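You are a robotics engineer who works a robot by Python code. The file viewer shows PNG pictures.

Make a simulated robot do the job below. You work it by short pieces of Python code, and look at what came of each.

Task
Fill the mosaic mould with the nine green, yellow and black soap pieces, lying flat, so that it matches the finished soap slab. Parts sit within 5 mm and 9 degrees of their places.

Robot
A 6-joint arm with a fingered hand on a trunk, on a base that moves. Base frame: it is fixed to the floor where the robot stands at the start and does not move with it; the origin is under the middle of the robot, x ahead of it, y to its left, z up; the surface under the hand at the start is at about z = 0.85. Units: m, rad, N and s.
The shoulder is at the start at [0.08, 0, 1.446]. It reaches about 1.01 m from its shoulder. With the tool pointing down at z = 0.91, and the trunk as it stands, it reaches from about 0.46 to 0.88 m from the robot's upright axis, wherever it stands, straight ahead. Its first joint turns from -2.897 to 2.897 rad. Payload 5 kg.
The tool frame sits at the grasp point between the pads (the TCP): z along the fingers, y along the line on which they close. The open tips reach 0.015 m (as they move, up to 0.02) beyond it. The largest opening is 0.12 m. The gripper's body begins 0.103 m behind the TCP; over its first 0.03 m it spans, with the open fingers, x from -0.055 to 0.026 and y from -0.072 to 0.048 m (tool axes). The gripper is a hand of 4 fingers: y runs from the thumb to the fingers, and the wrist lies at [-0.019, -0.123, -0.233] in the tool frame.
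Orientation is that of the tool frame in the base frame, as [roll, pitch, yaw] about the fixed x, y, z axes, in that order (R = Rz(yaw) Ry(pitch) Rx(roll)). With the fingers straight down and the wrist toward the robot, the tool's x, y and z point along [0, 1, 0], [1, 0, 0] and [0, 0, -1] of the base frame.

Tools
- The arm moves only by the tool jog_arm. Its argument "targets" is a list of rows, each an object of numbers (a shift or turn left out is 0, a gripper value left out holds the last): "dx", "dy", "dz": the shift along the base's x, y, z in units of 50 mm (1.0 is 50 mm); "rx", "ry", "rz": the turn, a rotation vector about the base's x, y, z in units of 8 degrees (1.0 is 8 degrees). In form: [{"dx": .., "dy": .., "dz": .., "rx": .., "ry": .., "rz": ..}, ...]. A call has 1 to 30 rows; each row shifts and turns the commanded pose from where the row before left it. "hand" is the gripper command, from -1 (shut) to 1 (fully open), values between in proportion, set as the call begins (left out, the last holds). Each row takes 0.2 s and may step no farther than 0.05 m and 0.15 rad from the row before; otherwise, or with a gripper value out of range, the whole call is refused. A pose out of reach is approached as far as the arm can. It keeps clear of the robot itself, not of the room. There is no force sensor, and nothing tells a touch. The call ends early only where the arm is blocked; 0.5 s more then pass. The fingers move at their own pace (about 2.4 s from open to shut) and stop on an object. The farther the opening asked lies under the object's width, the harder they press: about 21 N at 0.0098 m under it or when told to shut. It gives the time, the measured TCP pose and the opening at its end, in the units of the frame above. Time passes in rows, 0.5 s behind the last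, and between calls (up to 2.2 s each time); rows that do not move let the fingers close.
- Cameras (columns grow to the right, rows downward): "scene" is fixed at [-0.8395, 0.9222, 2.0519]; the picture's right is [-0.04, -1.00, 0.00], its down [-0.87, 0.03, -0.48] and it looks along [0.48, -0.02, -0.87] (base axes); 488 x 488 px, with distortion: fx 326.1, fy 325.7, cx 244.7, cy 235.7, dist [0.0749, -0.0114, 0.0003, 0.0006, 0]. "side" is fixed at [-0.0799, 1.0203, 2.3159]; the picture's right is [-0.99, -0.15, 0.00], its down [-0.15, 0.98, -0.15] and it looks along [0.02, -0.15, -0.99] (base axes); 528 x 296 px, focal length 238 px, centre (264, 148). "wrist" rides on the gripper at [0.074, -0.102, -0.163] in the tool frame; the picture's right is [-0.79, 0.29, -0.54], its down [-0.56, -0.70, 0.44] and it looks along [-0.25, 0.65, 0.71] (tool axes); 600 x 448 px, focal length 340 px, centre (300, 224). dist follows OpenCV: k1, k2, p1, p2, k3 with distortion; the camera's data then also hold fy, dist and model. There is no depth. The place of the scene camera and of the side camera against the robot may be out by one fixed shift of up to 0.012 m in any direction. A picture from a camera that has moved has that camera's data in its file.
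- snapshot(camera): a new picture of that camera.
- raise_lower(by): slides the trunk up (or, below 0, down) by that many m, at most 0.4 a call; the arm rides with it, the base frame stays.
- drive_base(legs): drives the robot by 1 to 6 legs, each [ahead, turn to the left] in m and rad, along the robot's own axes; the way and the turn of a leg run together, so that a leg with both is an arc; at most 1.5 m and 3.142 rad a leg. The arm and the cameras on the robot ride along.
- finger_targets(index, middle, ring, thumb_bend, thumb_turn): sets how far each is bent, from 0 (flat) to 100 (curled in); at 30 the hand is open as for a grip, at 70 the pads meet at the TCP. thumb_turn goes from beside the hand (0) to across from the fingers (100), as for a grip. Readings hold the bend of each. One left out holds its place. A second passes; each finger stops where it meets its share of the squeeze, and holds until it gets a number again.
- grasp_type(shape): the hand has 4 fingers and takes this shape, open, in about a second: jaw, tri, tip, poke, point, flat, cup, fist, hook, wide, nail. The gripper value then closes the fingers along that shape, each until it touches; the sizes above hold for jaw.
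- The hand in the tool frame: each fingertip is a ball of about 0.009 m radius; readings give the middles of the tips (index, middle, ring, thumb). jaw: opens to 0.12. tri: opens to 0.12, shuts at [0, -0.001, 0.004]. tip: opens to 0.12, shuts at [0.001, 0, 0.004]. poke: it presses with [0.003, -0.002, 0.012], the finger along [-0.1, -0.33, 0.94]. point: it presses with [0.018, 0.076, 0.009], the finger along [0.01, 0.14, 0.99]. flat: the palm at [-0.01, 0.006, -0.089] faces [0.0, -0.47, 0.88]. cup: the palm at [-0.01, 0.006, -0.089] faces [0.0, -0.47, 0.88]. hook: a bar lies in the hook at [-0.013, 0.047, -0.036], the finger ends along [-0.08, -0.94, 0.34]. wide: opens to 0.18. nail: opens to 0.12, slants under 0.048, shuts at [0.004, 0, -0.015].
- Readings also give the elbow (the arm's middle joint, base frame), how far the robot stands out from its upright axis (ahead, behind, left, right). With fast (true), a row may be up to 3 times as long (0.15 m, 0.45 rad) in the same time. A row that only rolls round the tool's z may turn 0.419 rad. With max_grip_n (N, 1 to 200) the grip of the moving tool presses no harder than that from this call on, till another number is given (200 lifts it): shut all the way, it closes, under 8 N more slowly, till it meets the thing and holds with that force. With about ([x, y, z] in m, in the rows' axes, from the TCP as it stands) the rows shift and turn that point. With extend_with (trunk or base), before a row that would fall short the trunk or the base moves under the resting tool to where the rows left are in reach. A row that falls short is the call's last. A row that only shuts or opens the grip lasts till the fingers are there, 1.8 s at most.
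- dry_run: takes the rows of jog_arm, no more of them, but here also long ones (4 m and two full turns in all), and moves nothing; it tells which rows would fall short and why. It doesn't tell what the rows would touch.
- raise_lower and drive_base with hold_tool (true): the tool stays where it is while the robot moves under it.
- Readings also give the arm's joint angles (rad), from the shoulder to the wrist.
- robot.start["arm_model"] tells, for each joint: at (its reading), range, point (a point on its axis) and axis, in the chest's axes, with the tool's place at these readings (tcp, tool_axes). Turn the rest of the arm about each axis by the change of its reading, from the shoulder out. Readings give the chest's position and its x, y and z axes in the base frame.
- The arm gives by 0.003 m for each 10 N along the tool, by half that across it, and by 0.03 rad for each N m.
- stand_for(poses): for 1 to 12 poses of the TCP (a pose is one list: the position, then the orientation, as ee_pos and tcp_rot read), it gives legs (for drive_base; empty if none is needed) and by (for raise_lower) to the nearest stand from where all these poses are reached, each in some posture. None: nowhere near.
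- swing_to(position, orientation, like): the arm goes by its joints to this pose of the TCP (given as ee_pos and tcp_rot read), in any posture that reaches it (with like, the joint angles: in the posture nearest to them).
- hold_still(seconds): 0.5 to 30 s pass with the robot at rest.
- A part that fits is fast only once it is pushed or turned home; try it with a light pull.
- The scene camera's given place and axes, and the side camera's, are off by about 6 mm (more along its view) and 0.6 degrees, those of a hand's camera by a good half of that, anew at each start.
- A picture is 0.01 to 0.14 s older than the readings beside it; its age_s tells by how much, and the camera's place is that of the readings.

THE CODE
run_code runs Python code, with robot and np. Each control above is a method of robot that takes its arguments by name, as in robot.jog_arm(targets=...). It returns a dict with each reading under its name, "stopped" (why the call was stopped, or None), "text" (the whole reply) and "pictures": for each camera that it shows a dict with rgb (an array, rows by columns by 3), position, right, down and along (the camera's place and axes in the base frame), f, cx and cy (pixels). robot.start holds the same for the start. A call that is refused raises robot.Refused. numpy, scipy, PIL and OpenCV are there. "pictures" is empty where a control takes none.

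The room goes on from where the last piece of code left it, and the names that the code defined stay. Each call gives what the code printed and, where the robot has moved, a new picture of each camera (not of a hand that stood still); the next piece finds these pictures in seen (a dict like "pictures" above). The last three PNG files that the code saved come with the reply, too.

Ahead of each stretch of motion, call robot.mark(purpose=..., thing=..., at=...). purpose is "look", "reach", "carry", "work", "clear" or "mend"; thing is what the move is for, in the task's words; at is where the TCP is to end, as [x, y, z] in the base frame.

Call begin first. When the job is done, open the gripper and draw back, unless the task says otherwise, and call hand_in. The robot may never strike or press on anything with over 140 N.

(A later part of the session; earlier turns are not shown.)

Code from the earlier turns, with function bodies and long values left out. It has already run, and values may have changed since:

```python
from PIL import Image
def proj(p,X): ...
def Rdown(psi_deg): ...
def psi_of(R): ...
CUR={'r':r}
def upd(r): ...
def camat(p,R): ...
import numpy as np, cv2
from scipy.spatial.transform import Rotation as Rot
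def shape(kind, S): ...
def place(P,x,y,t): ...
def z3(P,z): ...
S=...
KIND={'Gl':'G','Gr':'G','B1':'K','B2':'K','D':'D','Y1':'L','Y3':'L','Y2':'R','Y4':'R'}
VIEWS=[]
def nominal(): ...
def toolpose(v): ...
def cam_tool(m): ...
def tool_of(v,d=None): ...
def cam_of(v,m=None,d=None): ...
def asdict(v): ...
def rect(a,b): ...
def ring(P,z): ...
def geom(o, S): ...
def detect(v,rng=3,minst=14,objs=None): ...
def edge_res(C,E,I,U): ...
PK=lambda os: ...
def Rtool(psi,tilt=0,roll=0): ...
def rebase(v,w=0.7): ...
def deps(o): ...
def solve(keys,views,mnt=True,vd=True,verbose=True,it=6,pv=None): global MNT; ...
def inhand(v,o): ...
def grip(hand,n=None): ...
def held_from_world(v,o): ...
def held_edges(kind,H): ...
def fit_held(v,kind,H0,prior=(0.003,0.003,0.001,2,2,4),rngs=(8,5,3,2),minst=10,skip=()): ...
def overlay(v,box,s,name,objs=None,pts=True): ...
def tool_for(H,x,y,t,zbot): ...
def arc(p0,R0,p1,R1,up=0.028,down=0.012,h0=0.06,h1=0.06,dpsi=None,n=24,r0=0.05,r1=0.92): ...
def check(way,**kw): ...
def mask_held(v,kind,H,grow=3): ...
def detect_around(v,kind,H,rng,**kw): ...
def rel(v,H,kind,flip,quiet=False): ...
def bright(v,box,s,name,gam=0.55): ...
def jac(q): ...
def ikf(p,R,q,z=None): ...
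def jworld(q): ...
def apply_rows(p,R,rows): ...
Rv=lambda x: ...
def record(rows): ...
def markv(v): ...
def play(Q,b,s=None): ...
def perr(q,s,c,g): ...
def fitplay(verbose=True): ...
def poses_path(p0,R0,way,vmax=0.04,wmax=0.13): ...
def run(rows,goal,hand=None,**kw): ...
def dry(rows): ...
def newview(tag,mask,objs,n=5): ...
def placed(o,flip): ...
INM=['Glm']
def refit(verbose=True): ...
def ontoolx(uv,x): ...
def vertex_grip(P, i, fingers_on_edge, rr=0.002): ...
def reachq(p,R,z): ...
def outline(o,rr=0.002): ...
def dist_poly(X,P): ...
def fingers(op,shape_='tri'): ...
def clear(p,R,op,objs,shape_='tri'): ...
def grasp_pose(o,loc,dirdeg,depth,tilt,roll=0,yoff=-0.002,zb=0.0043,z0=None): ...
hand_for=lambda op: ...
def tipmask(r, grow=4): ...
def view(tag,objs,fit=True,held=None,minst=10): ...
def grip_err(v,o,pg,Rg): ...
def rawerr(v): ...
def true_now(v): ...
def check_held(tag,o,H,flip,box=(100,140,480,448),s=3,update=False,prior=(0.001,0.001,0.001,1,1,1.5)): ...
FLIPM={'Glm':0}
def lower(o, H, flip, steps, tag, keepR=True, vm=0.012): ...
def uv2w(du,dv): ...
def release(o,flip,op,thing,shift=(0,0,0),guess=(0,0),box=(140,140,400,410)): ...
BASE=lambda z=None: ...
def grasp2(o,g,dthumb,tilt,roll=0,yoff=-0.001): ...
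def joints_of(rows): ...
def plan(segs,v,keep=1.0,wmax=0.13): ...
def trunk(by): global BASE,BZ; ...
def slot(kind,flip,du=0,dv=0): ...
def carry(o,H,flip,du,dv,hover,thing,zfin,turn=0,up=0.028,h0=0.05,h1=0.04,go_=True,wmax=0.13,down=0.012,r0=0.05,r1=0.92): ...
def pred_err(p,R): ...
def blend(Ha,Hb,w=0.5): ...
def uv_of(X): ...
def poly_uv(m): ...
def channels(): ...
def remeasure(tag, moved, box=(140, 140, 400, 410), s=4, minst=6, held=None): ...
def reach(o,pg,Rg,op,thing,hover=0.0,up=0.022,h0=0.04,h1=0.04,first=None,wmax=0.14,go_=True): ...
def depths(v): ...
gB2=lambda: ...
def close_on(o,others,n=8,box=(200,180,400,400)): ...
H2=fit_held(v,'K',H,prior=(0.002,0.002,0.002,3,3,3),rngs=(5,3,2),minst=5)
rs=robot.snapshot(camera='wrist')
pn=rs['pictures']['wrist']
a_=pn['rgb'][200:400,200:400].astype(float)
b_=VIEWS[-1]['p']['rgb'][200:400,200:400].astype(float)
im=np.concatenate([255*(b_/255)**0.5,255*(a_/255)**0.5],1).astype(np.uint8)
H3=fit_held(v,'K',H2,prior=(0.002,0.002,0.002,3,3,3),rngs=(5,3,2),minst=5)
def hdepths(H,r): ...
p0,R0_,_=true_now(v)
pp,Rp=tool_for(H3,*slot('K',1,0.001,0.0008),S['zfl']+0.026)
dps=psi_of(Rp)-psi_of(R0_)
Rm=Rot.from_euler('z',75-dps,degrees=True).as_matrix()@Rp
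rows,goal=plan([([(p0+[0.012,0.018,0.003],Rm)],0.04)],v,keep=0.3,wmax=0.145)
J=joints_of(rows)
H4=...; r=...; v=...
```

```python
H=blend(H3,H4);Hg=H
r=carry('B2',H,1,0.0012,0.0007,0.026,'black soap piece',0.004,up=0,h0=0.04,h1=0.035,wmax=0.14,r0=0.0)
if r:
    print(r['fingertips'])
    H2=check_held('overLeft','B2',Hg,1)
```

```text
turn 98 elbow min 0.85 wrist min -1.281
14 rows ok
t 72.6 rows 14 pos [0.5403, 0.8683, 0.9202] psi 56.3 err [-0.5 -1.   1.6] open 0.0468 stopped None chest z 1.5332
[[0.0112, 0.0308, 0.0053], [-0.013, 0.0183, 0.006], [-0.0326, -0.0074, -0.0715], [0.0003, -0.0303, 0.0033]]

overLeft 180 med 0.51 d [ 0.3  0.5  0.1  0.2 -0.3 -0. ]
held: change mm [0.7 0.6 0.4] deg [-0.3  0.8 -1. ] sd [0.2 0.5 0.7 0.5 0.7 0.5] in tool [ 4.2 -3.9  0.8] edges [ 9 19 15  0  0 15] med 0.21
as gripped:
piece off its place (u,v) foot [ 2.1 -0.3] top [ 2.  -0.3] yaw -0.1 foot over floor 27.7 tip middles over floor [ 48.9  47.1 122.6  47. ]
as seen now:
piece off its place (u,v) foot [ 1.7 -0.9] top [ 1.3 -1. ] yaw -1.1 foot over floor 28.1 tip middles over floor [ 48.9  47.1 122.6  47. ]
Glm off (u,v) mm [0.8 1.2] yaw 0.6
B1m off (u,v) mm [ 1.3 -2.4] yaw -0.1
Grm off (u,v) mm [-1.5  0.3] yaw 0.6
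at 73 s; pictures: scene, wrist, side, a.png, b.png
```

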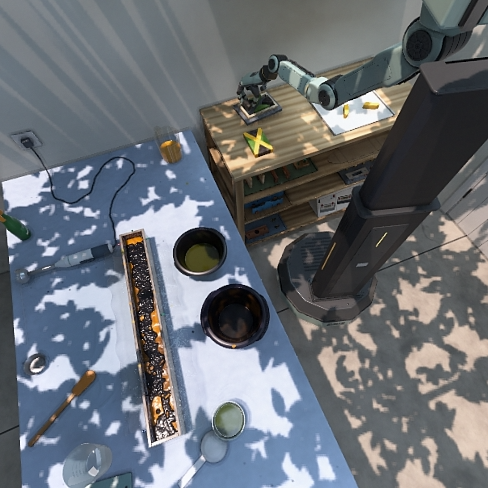

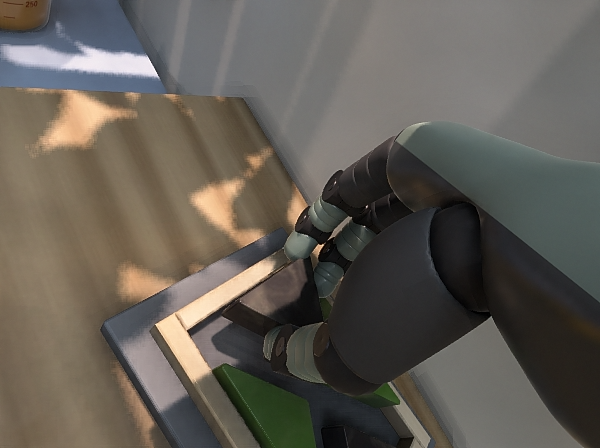

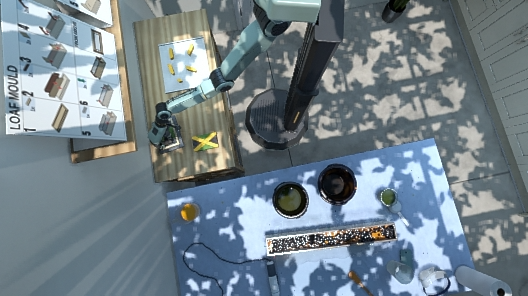

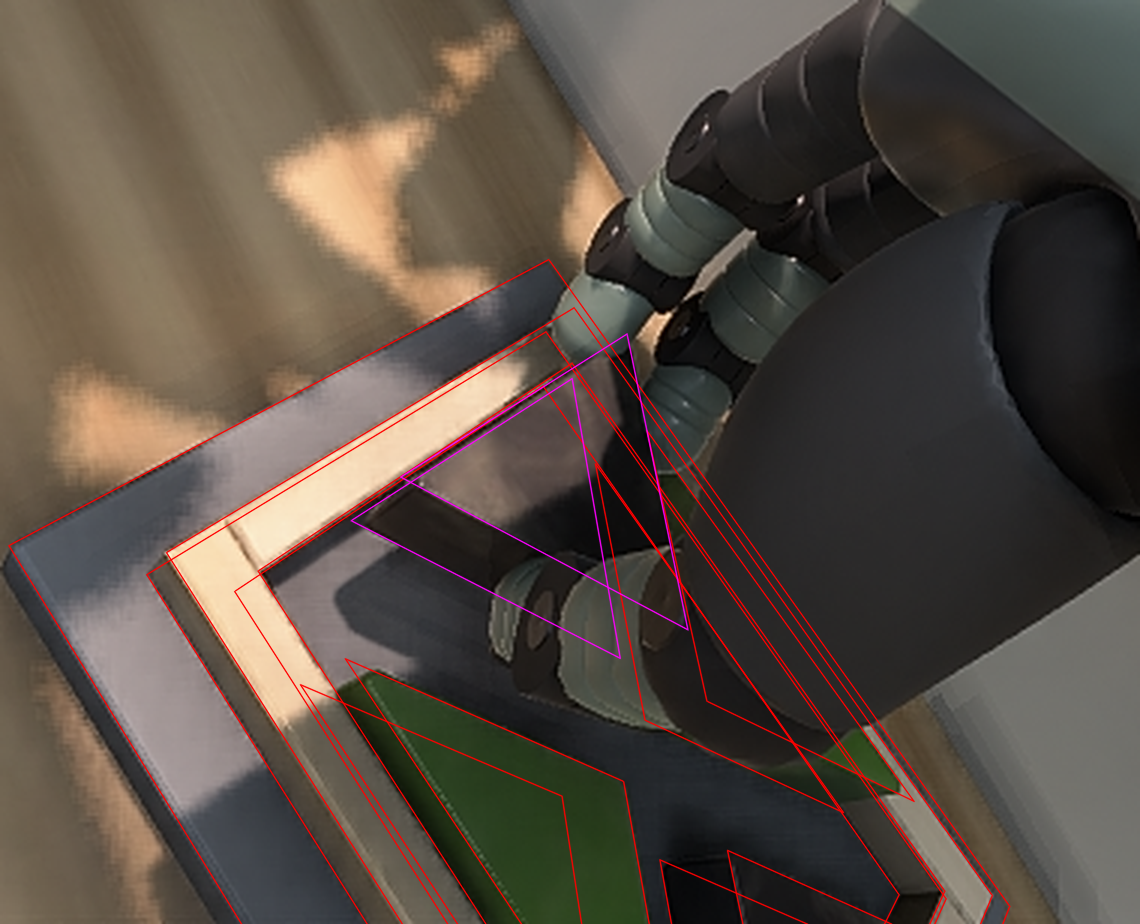

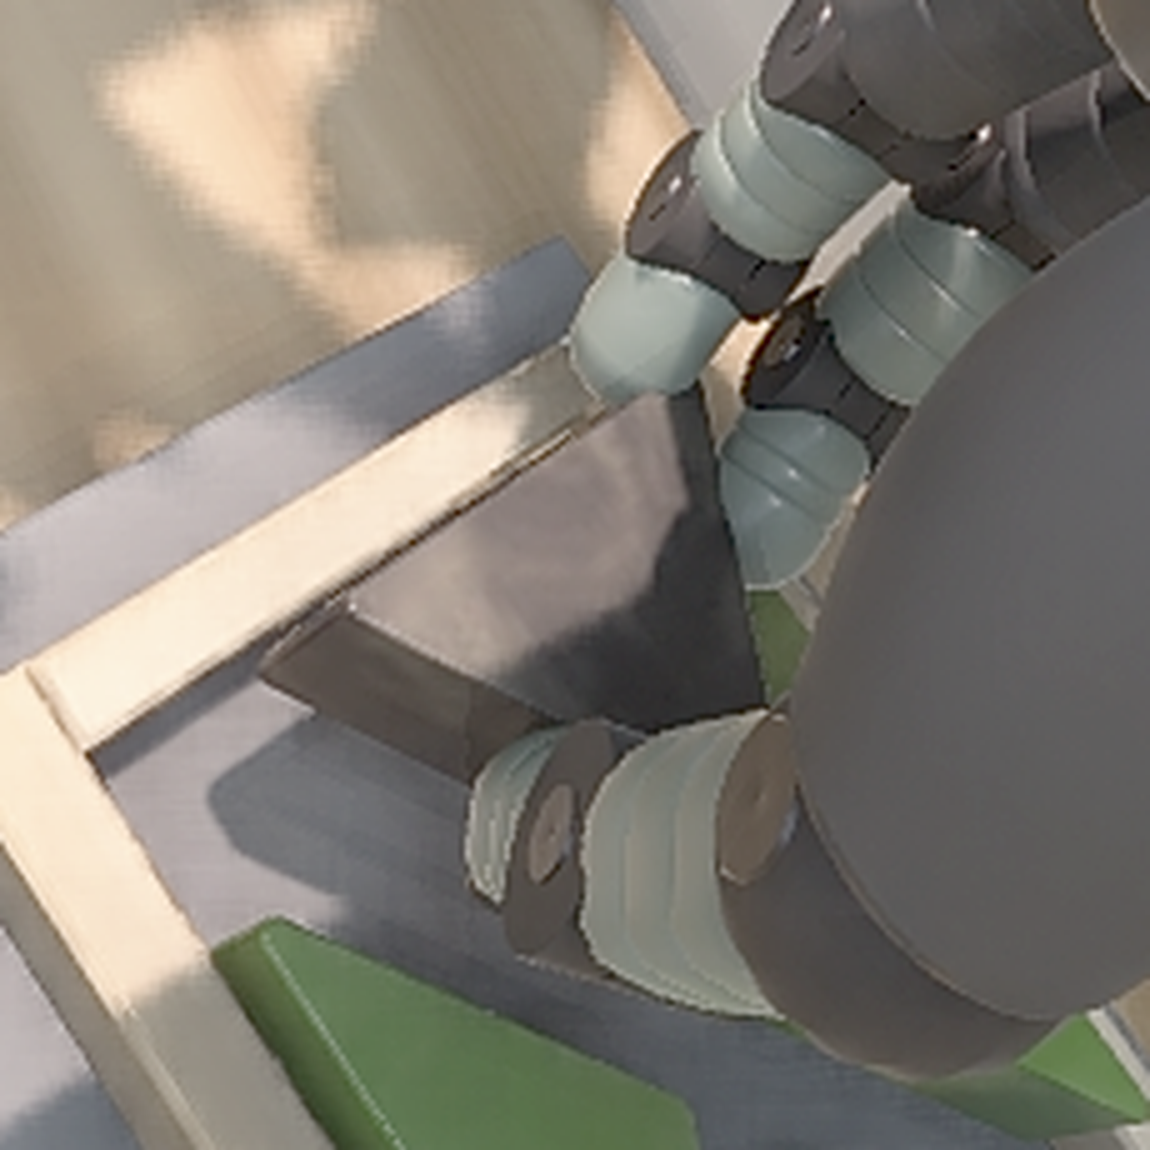

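```python
def edge_report(v,objs=None):
    C=cam_of(v)
    for o in (objs or v['obs']):
        I,U=v['obs'][o];E=geom(o,S)[0];e=edge_res(C,E,I,U)
        print(v['tag'],o,{int(i):(int((I==i).sum()),round(float(np.median(e[I==i])),1)) for i in np.unique(I)})
v=VIEWS[-1];v.pop('held',None)
for rng in (3,2): detect_around(v,'K',Hg,rng,minst=6);refit(False)
edge_report(v);edge_report([w for w in VIEWS if w['tag']=='pushGr'][0]);print(v['d']*1000)
for k in INM: placed(k,FLIPM[k])
channels();rel(v,Hg,'K',1)
overlay(v,(90,290,450,448),4,'a.png');bright(v,(190,340,450,448),6,'b.png')
```

```text
overLeft mould {0: (1, -0.4), 1: (4, -0.3), 2: (1, -0.6), 3: (12, 0.9), 4: (1, 0.0), 5: (6, 0.1), 6: (23, -0.1), 7: (10, 0.3), 8: (1, 0.2), 9: (4, 1.2), 15: (10, -0.2), 17: (2, -0.3), 18: (21, 0.2), 19: (9, 0.3)}
overLeft Glm {0: (6, 0.4), 1: (3, 0.1), 3: (5, 0.4)}
overLeft B1m {0: (4, 0.1), 2: (10, -0.2), 3: (3, -0.1)}
overLeft Grm {0: (24, 0.2), 1: (12, -0.4), 2: (9, 0.1)}
pushGr mould {1: (4, -0.1), 2: (1, -0.3), 3: (15, 0.5), 4: (1, -0.1), 5: (11, 0.2), 6: (25, 0.0), 7: (12, -0.3), 9: (4, 0.3), 15: (12, -0.6), 16: (5, -0.3), 17: (6, -0.3), 18: (25, 0.2), 19: (21, -0.2)}
pushGr Glm {1: (8, 0.1), 2: (15, 0.1), 5: (16, -0.2)}
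pushGr Grm {0: (17, -0.8), 1: (17, 0.7), 2: (1, -0.6)}
[ 0.2784  0.4532  0.0877  0.1845 -0.1683 -0.05  ]
Glm off (u,v) mm [0.8 1.2] yaw 0.6
B1m off (u,v) mm [ 1.2 -2.3] yaw -0.1
Grm off (u,v) mm [-1.5  0.3] yaw 0.5
+u+v black,green side at s=22/65: [[-13.9, 12.0], [-14.0, 12.4]] width [25.9 26.4] bar 20.8
+u-v black,green side at s=22/65: [[-10.0, 11.8], [-10.0, 11.4]] width [21.9 21.4] bar 20.8
piece off its place (u,v) foot [ 2.1 -0.3] top [ 2.  -0.3] yaw -0.1 foot over floor 27.7 tip middles over floor [ 48.9  47.1 122.6  47. ]
at 73 s; pictures: a.png, b.png
```

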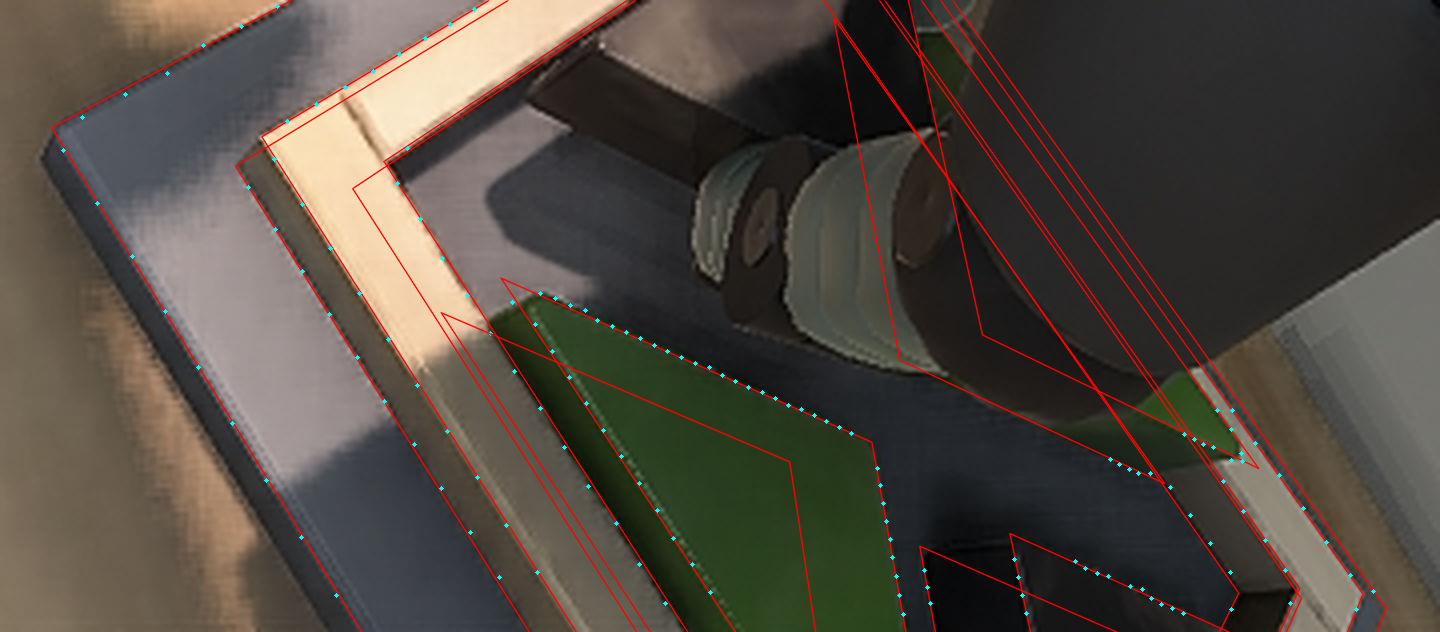

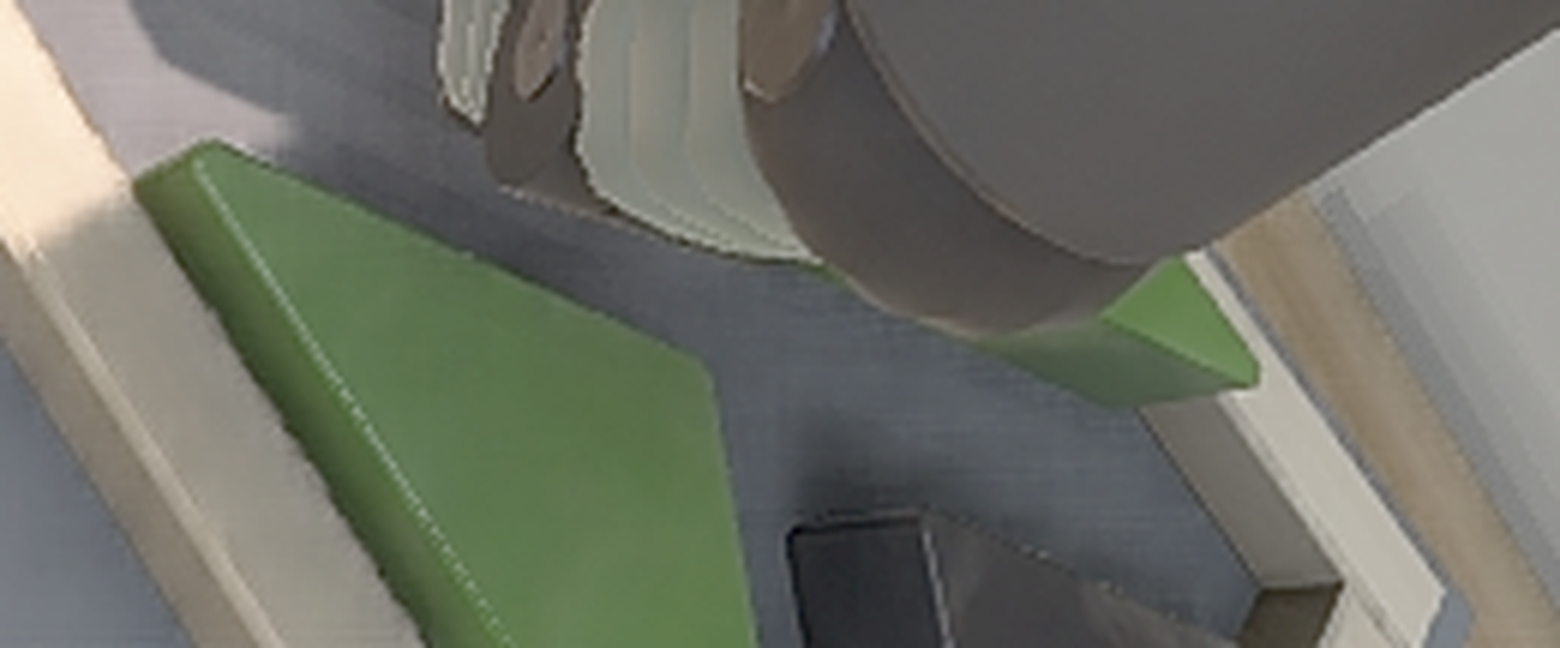

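```python
[w for w in VIEWS if w['tag']=='pushGr'][0]['obs'].pop('Grm',None)
refit(False)
for k in INM: placed(k,FLIPM[k])
channels()
H=Hg
H3=lower('B2',H,1,[(0.0008,0.0014,0.016),(0.0003,0.0014,0.007),(-0.0012,0.0014,0.004)],'inLeft',vm=0.015)
```

```text
Glm off (u,v) mm [0.8 1.2] yaw 0.6
B1m off (u,v) mm [ 1.2 -2.3] yaw -0.1
Grm off (u,v) mm [-1.5  0.5] yaw 0.2
+u+v black,green side at s=22/65: [[-13.9, 12.0], [-14.0, 12.4]] width [25.9 26.4] bar 20.8
+u-v black,green side at s=22/65: [[-10.1, 11.6], [-10.0, 11.5]] width [21.7 21.5] bar 20.8
t 73.4 rows 3 pos [0.5397, 0.8717, 0.8966] psi 56.3 err [-0.5 -0.1 -0. ] open 0.0468 stopped None chest z 1.5332

inLeft 179 med 0.24 d [ 0.7 -0.   0.2 -0.1 -0.3  0.1]
[[0.0112, 0.0308, 0.0053], [-0.013, 0.0183, 0.006], [-0.0326, -0.0074, -0.0715], [-0.0011, -0.0301, 0.0047]]
held: change mm [0.2 0.2 0.2] deg [-0.1  0.2  0.1] sd [0.1 0.5 0.7 0.5 0.7 0.5] in tool [ 3.5 -3.7  1. ] edges [ 8 21 15  0  0 15] med 0.10
as before:
piece off its place (u,v) foot [-1.2  1.5] top [-1.1  1.5] yaw -0.2 foot over floor 3.8 tip middles over floor [25.3 23.2 98.4 21.5]
as seen now:
piece off its place (u,v) foot [-1.3  1.4] top [-1.3  1.3] yaw -0.0 foot over floor 4.0 tip middles over floor [25.3 23.2 98.4 21.5]
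at 73 s; pictures: scene, wrist, side, b.png
```

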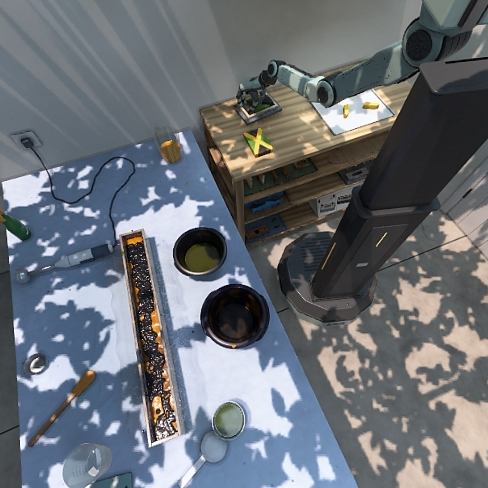

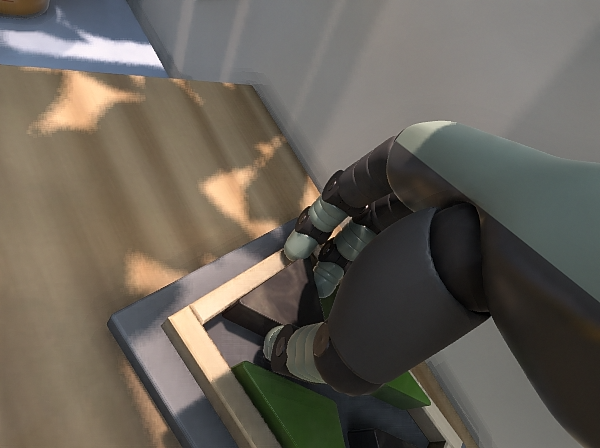

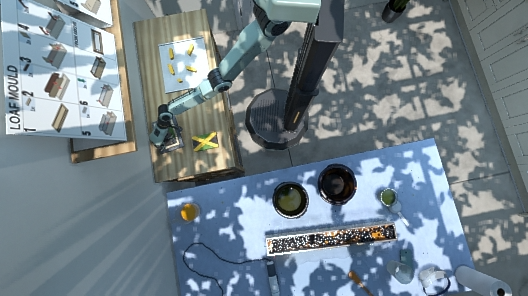

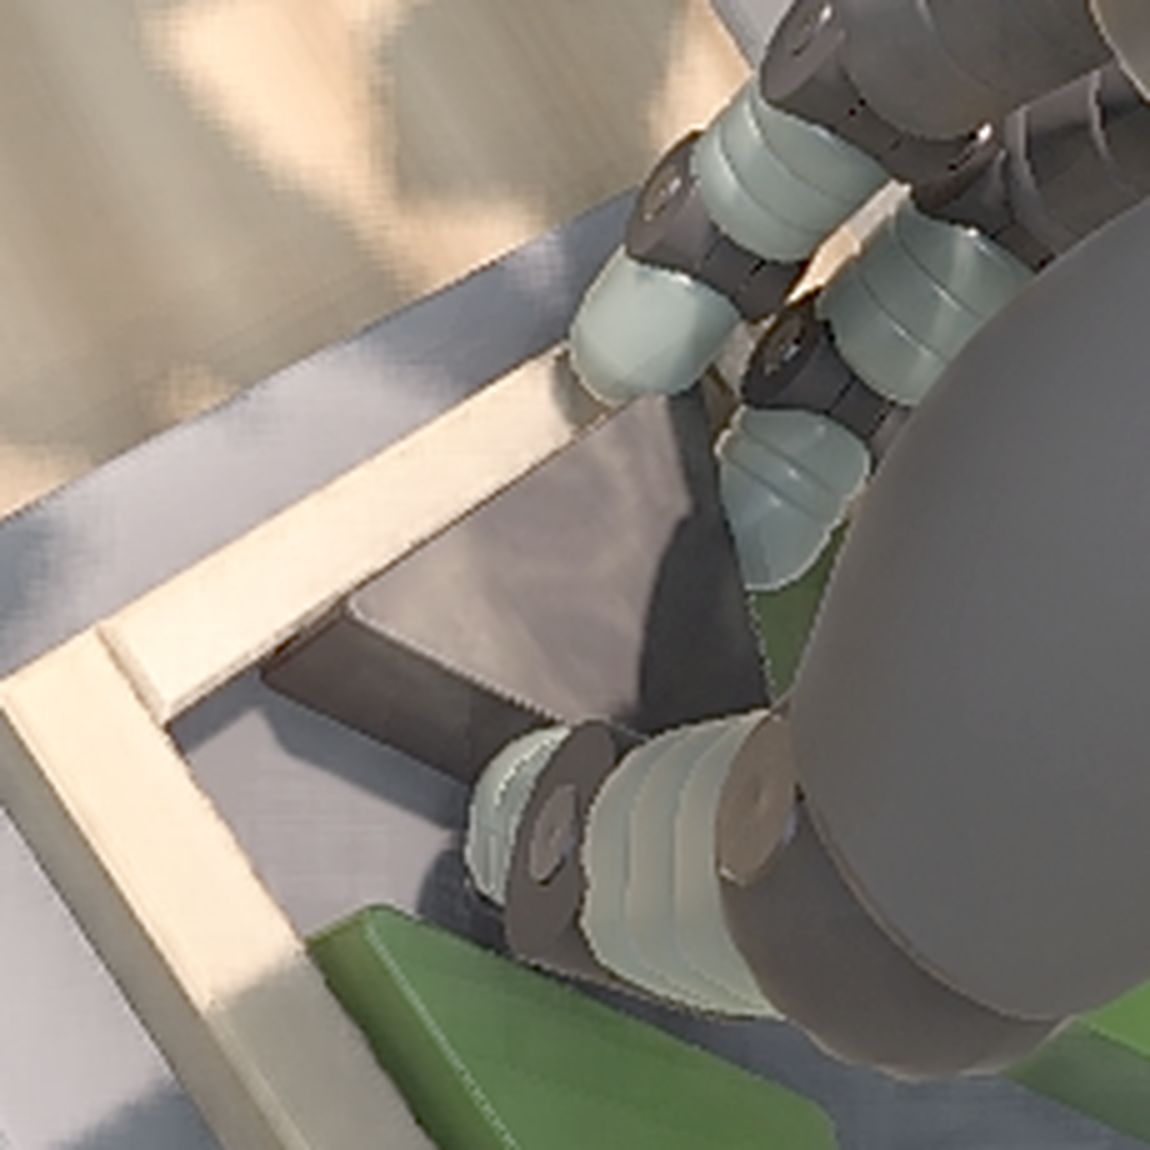

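```python
def after_release(o,flip,guess,box=(140,200,440,448)):
    m=o+'m';S[m+'x'],S[m+'y'],S[m+'t']=slot(KIND[o],flip,*guess);FLIPM[m]=flip
    v=view('rel'+o,['mould']+INM+[m],fit=False)
    for rng in (4,2): detect(v,rng,minst=7);v['obs'].pop(m,None);solve([],[v],mnt=False,verbose=False)
    for rng in (4,3,2): detect(v,rng,minst=6);solve(PK([m]),[v],mnt=False,verbose=rng==2)
    INM.append(m)
    for k in INM: placed(k,FLIPM[k])
    edge_report(v);overlay(v,box,4,'a.png');bright(v,box,4,'b.png');return v
p=np.array(CUR['r']['ee_pos']);robot.mark(purpose='clear',thing='black soap piece',at=(p+[0,0,0.04]).tolist())
r=upd(robot.finger_targets(index=51,middle=57,thumb_bend=54.5));print(r['time_s'],r['bend'],r['fingertips'],r['opening'])
v=after_release('B2',1,(-0.0013,0.0014));channels()
```

```text
74.7 [51.0, 58.0, 98.0, 55.0, 100.0] [[0.0102, 0.0363, 0.006], [-0.0133, 0.0244, 0.0055], [-0.0326, -0.0074, -0.0715], [-0.002, -0.0336, 0.0036]] 0.0554
B2mx=535.4(0.2) B2my=870.9(0.2) B2mt=118.2(0.5)
relB2 242 med 0.27 d [ 0.7  0.1  0.3 -0.1 -0.2 -0.1]
Glm off (u,v) mm [0.8 1.2] yaw 0.6
B1m off (u,v) mm [ 1.2 -2.3] yaw -0.1
Grm off (u,v) mm [-1.5  0.5] yaw 0.2
B2m off (u,v) mm [-1.5  1.5] yaw -0.1
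relB2 mould {1: (5, -0.3), 2: (1, -0.4), 3: (11, 0.4), 5: (8, 0.1), 6: (19, -0.0), 7: (10, 0.1), 9: (4, 1.4), 15: (10, -0.4), 17: (7, -0.7), 18: (25, 0.2), 19: (8, 0.0)}
relB2 Glm {0: (14, 0.1), 1: (5, 0.2), 3: (10, 0.2), 5: (6, 0.2)}
relB2 B1m {0: (3, -0.0), 2: (11, 0.6), 3: (2, -0.2)}
relB2 Grm {0: (5, -1.7), 1: (10, 0.5), 2: (7, -0.1)}
relB2 B2m {0: (10, 0.5), 1: (21, 0.1), 2: (16, -0.0), 5: (14, 0.2)}
+u+v black,green side at s=22/65: [[-13.9, 12.0], [-14.0, 12.4]] width [25.9 26.4] bar 20.8
+u-v black,green side at s=22/65: [[-10.1, 11.6], [-10.0, 11.5]] width [21.7 21.5] bar 20.8
-u+v black,green side at s=22/65: [[-10.9, 12.8], [-10.8, 12.3]] width [23.7 23.1] bar 20.8
-u-v black,green side at s=22/65: [[-13.3, 10.2], [-13.4, 10.3]] width [23.5 23.8] bar 20.8
at 75 s; pictures: scene, wrist, side, a.png, b.png
```

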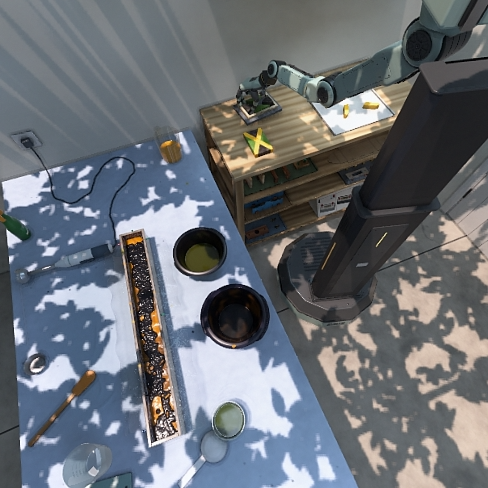

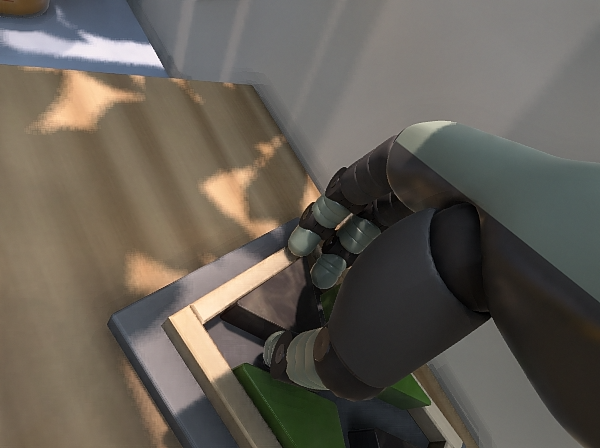

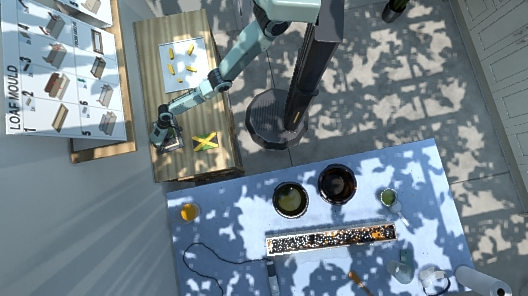

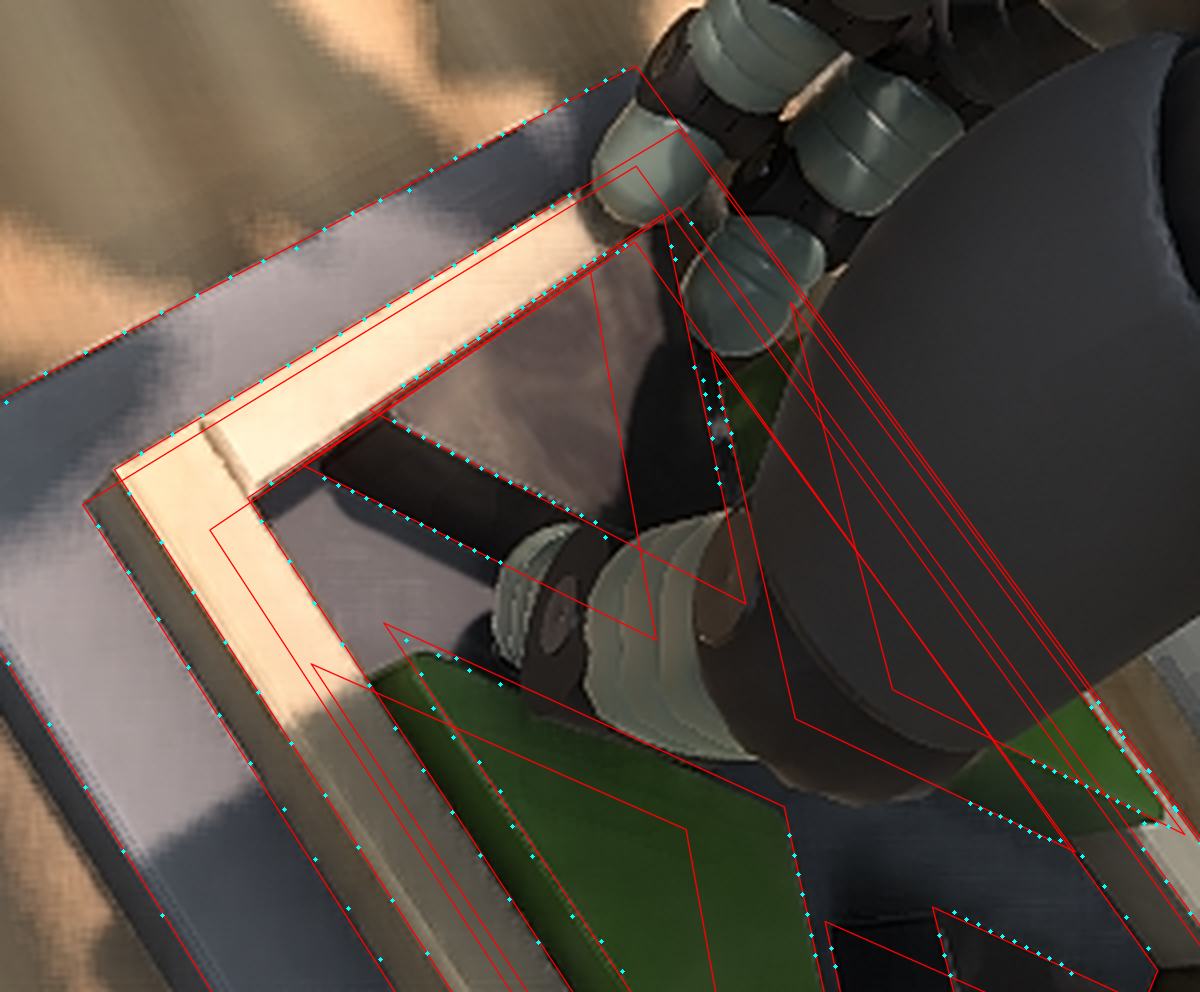

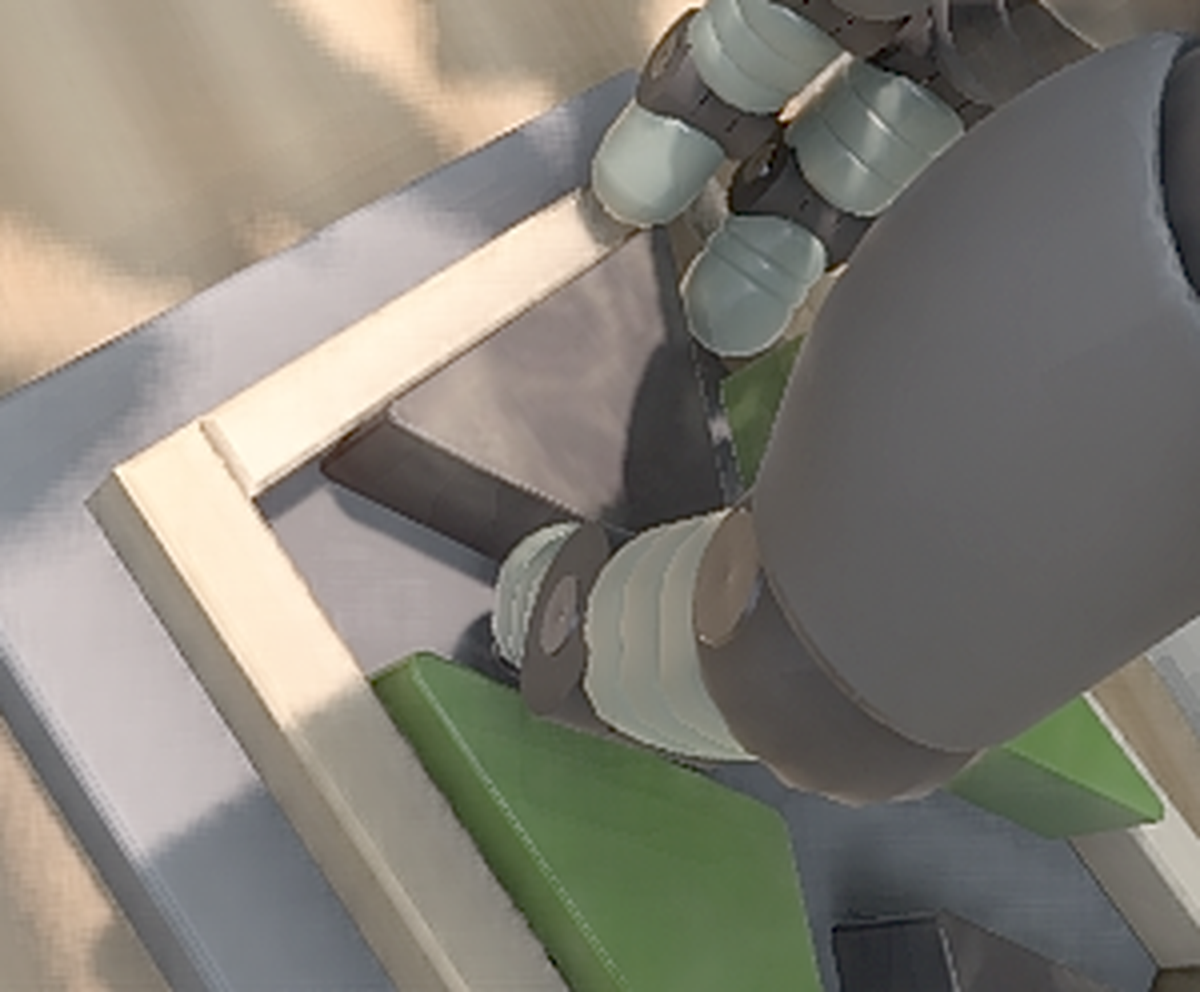

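```python
v=VIEWS[-1];v['touch']=True;p0,R0_,_=true_now(v)
pm=np.array([0.562,0.752,0.95]);Rm=Rtool(48,-1,0)
cm=camat(pm,Rm);print(proj(cm,z3(place(rect(S['Li'],S['Wi']),S['mx'],S['my'],S['mt']),0.89)).round())
A=p0+[0,0,0.022];way=[(A,R0_)]
rv=Rot.from_matrix(Rm@R0_.T).as_rotvec();B=A+[0,0,0.03]
for t in np.linspace(0,1,11)[1:]: way.append(((1-t)**2*A+2*t*(1-t)*B+t*t*pm,Rv(rv*t)@R0_))
rows,goal=plan([(way,0.035)],v,keep=0.5)
if dry(rows):
    robot.mark(purpose='reach',thing='yellow soap piece',at=[S['Y4x'],S['Y4y'],0.883])
    r=run(rows,goal)
    v=remeasure('passMould',['Grm'],box=(20,120,360,440));v['touch']=False;refit(False);edge_report(v)
    for k in INM: placed(k,FLIPM[k])
    CH=channels()
```

```text
[[255. 354.]
 [320. 276.]
 [209. 145.]
 [110. 186.]]
6 rows ok
t 76.4 rows 6 pos [0.5624, 0.7536, 0.9494] psi 48.1 err [ 0.4  1.6 -0.6] open 0.0571 stopped None chest z 1.5332
Grmx=530.2(0.2) Grmy=803.7(0.3) Grmt=118.6(0.3)
passMould 576 med 0.13 d [-0.1 -0.5  0.4  0.2  0.5 -0.2]
Glm off (u,v) mm [0.8 1.2] yaw 0.6
B1m off (u,v) mm [ 1.2 -2.3] yaw -0.1
Grm off (u,v) mm [-1.5 -0.3] yaw 0.3
B2m off (u,v) mm [-1.5  1.5] yaw -0.1
+u+v black,green side at s=22/65: [[-13.9, 12.0], [-14.0, 12.4]] width [25.9 26.4] bar 20.8
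+u-v black,green side at s=22/65: [[-10.1, 12.3], [-10.0, 12.1]] width [22.4 22.1] bar 20.8
-u+v black,green side at s=22/65: [[-10.9, 12.8], [-10.8, 12.3]] width [23.7 23.1] bar 20.8
-u-v black,green side at s=22/65: [[-13.3, 10.8], [-13.4, 11.0]] width [24.2 24.5] bar 20.8
passMould mould {0: (3, 0.3), 1: (5, -0.2), 2: (6, -0.2), 3: (25, 0.3), 4: (15, 0.2), 5: (17, 0.1), 6: (25, 0.1), 7: (25, 0.0), 8: (2, -0.5), 9: (7, 0.4), 10: (3, -0.0), 15: (25, -1.0), 16: (7, 0.3), 17: (4, -0.3), 18: (25, -0.1), 19: (25, -0.0)}
passMould Glm {0: (16, 0.1), 1: (20, 0.1), 2: (21, 0.1), 3: (17, 0.0), 5: (20, -0.0)}
passMould B1m {0: (24, -0.0), 1: (21, -0.2), 2: (22, 0.2), 3: (25, 0.2)}
passMould Grm {0: (25, -0.1), 1: (25, -0.0), 2: (25, 0.0)}
passMould B2m {0: (22, -0.1), 1: (24, -0.1), 2: (25, -0.1), 5: (25, 0.0)}
Glm off (u,v) mm [0.9 1.2] yaw 0.6
B1m off (u,v) mm [ 0.8 -2.2] yaw -0.3
Grm off (u,v) mm [-1.5 -0.3] yaw 0.3
B2m off (u,v) mm [-1.4  1.6] yaw -0.0
+u+v black,green side at s=22/65: [[-13.5, 11.9], [-13.7, 12.4]] width [25.4 26.1] bar 20.8
+u-v black,green side at s=22/65: [[-10.1, 12.4], [-9.9, 12.2]] width [22.4 22. ] bar 20.8
-u+v black,green side at s=22/65: [[-10.8, 12.8], [-10.8, 12.3]] width [23.5 23.1] bar 20.8
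-u-v black,green side at s=22/65: [[-13.4, 10.8], [-13.4, 11.0]] width [24.2 24.5] bar 20.8
at 76 s; pictures: scene, wrist, side, a.png
```

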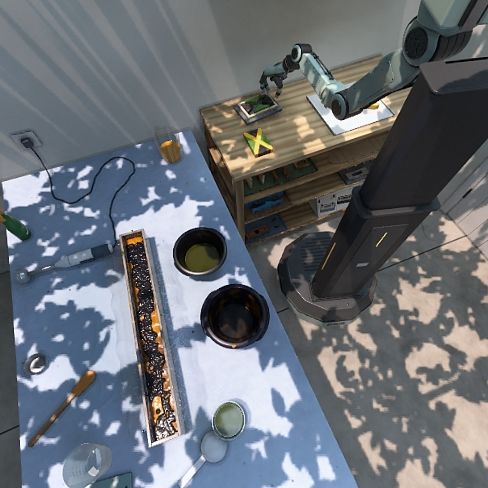

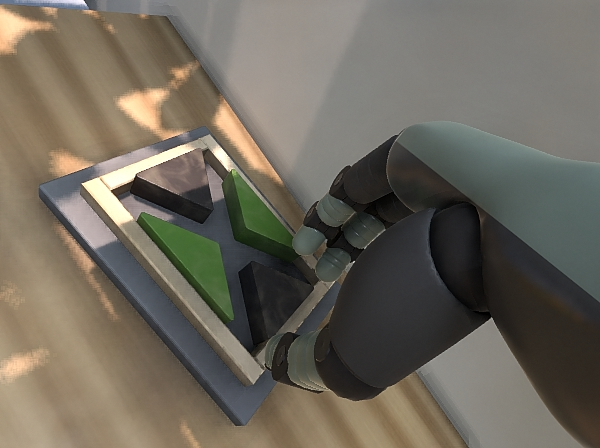

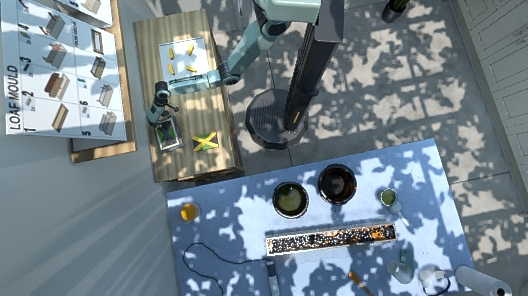

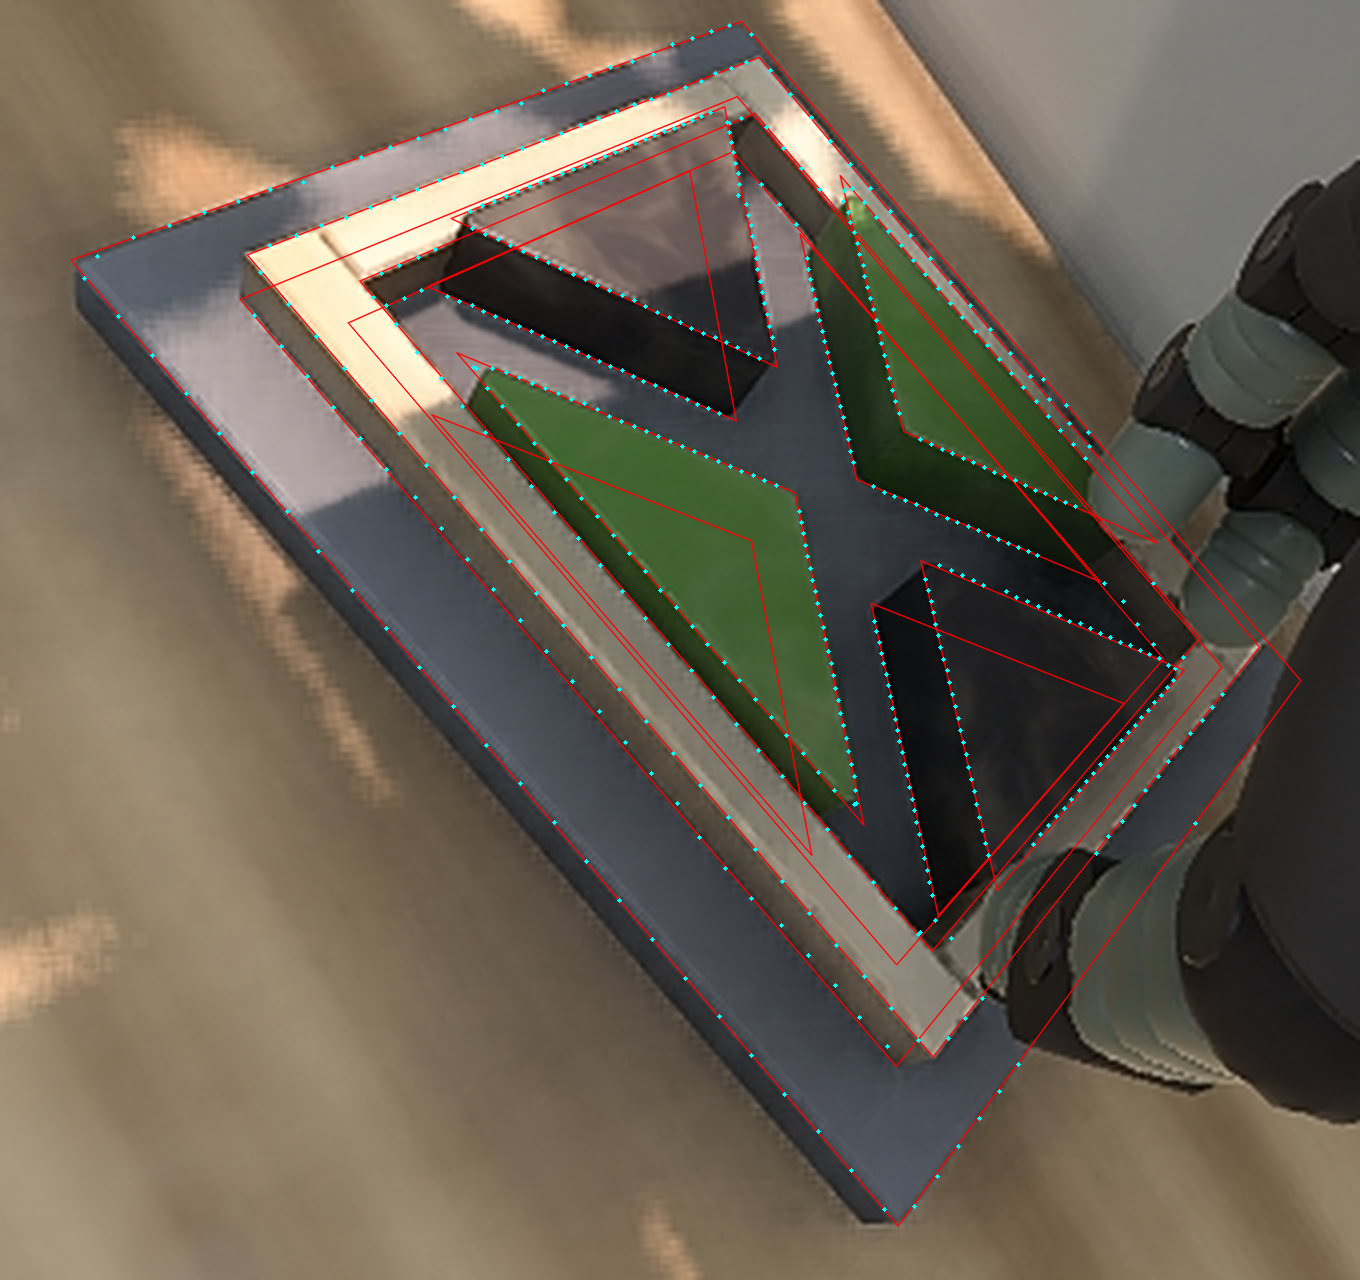

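```python
AL=lambda:np.arctan2(S['H'],S['W'])
def bar_grip(o):
    kind=KIND[o];sg=1 if kind=='L' else -1;d=np.array([np.cos(AL()),sg*np.sin(AL())]);c_=shape(kind,S)[1]
    return (c_@d)*d-c_,{'Y1':90,'Y3':-90,'Y2':-90,'Y4':90}[o]+sg*np.degrees(AL()),S['B']-2*S['g']
gbar=lambda o,dep=0.0022:grasp2(o,bar_grip(o),dep,0,0,yoff=-0.0005)
pg,Rg=gbar('Y4');print(bar_grip('Y4'),pg,psi_of(Rg))
r=reach('Y4',pg,Rg,0.034,'yellow soap piece',up=0,h0=0.0,h1=0.045)
if r:
    v=view('atY4',['Y4','Y3','Y1','Y2','D']);refit(False);pg,Rg=gbar('Y4');grip_err(v,'Y4',pg,Rg);depths(v);print(r['fingertips'])
    overlay(v,(180,180,400,420),4,'a.png')
```

```text
(array([-0., -0.]), np.float64(58.48754468366534), np.float64(0.020840939469924654)) [0.5333 0.2456 0.883 ] -11.074003925664275
turn -59 elbow min 1.27 wrist min -1.157
17 rows ok
t 80.2 rows 17 pos [0.5351, 0.2461, 0.8839] psi -11.0 err [1.8 0.5 0.9] open 0.0346 stopped None chest z 1.5332

atY4 360 med 0.15 d [-0.5  0.4  0.3  0.2  0.1  0.6]
tool off the planned pose (tool axes) mm [ 0.4  1.  -1.1] deg [ 0.1  0.2 -0.1]
tip middles under the top [  2.1   2.8 -67.4   1.1]
[[0.0111, 0.0261, 0.0039], [-0.0113, 0.0259, 0.0046], [-0.0325, -0.0074, -0.0656], [0.0004, -0.0268, 0.003]]
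at 80 s; pictures: scene, wrist, side, a.png
```

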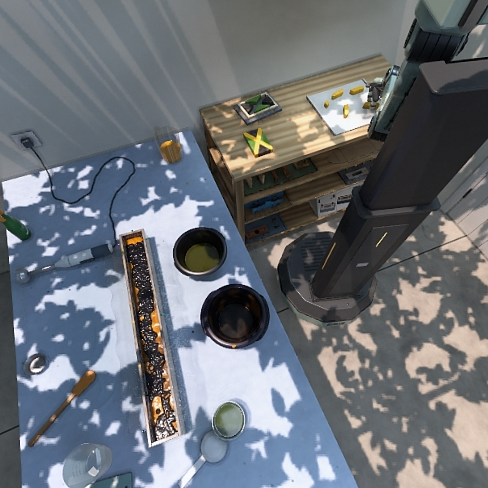

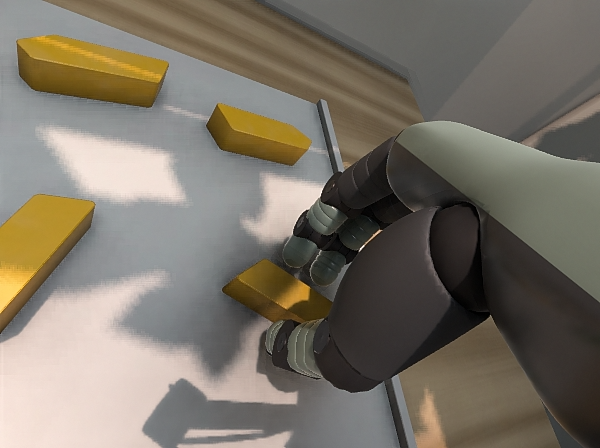

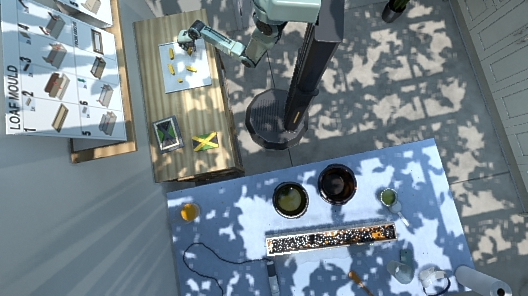

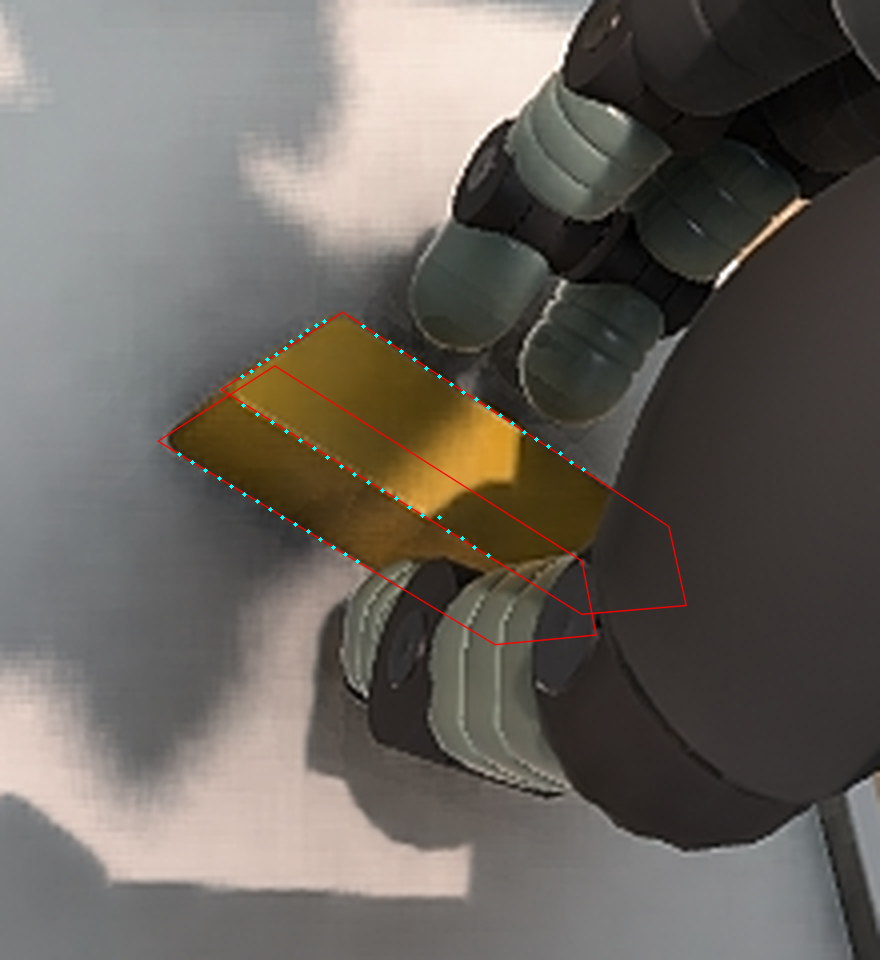

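```python
def close_on(o,others,n=8,box=(200,200,400,400),shift=None,hand=-1):
    vp=VIEWS[-1]
    if shift is None: r=grip(hand,n)
    else:
        r=run([dict(zip(('dx','dy','dz'),(np.array(shift)/0.05).tolist())),{}],(np.array(CUR['r']['ee_pos'])+shift,None),hand=hand,max_grip_n=n);print(r['fingertips'])
    v=view('grip'+o,others,fit=False);v['touch']=True
    if shift is None: v['tp']=vp['tp'];v['d']=vp['d'].copy()
    for rng in (4,3,2):
        detect(v,rng)
        if v['obs']: solve([],[v],mnt=False,verbose=False)
    H=fit_held(v,KIND[o.rstrip('mn')],held_from_world(v,o),prior=(0.003,0.003,0.0004,0.5,0.5,4),rngs=(7,5,3,2),minst=5)
    print('depths',hdepths(H,r));overlay(v,box,5,'a.png');return H
H=close_on('Y4',['Y3','Y1','Y2'],shift=np.array([-0.0008,0,-0.0011]));Hg=H
```

```text
t 81.1 rows 2 pos [0.533, 0.2449, 0.8837] psi -11.1 err [-1.3 -1.2  0.9] open 0.0179 stopped None chest z 1.5332
[[0.0119, 0.0175, 0.0056], [-0.0111, 0.0184, 0.0047], [-0.0325, -0.0074, -0.0656], [0.0009, -0.0199, 0.0039]]
held: change mm [-0.1  0.4 -0. ] deg [ 0.1 -0.1  0.4] sd [0.3 0.3 0.4 0.4 0.5 0.6] in tool [ 0.9 -0.1  0.9] edges [18  0  0  4 14 17] med 0.08
depths [  4.7   3.9 -66.4   2.9]
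at 81 s; pictures: scene, wrist, side, a.png
```

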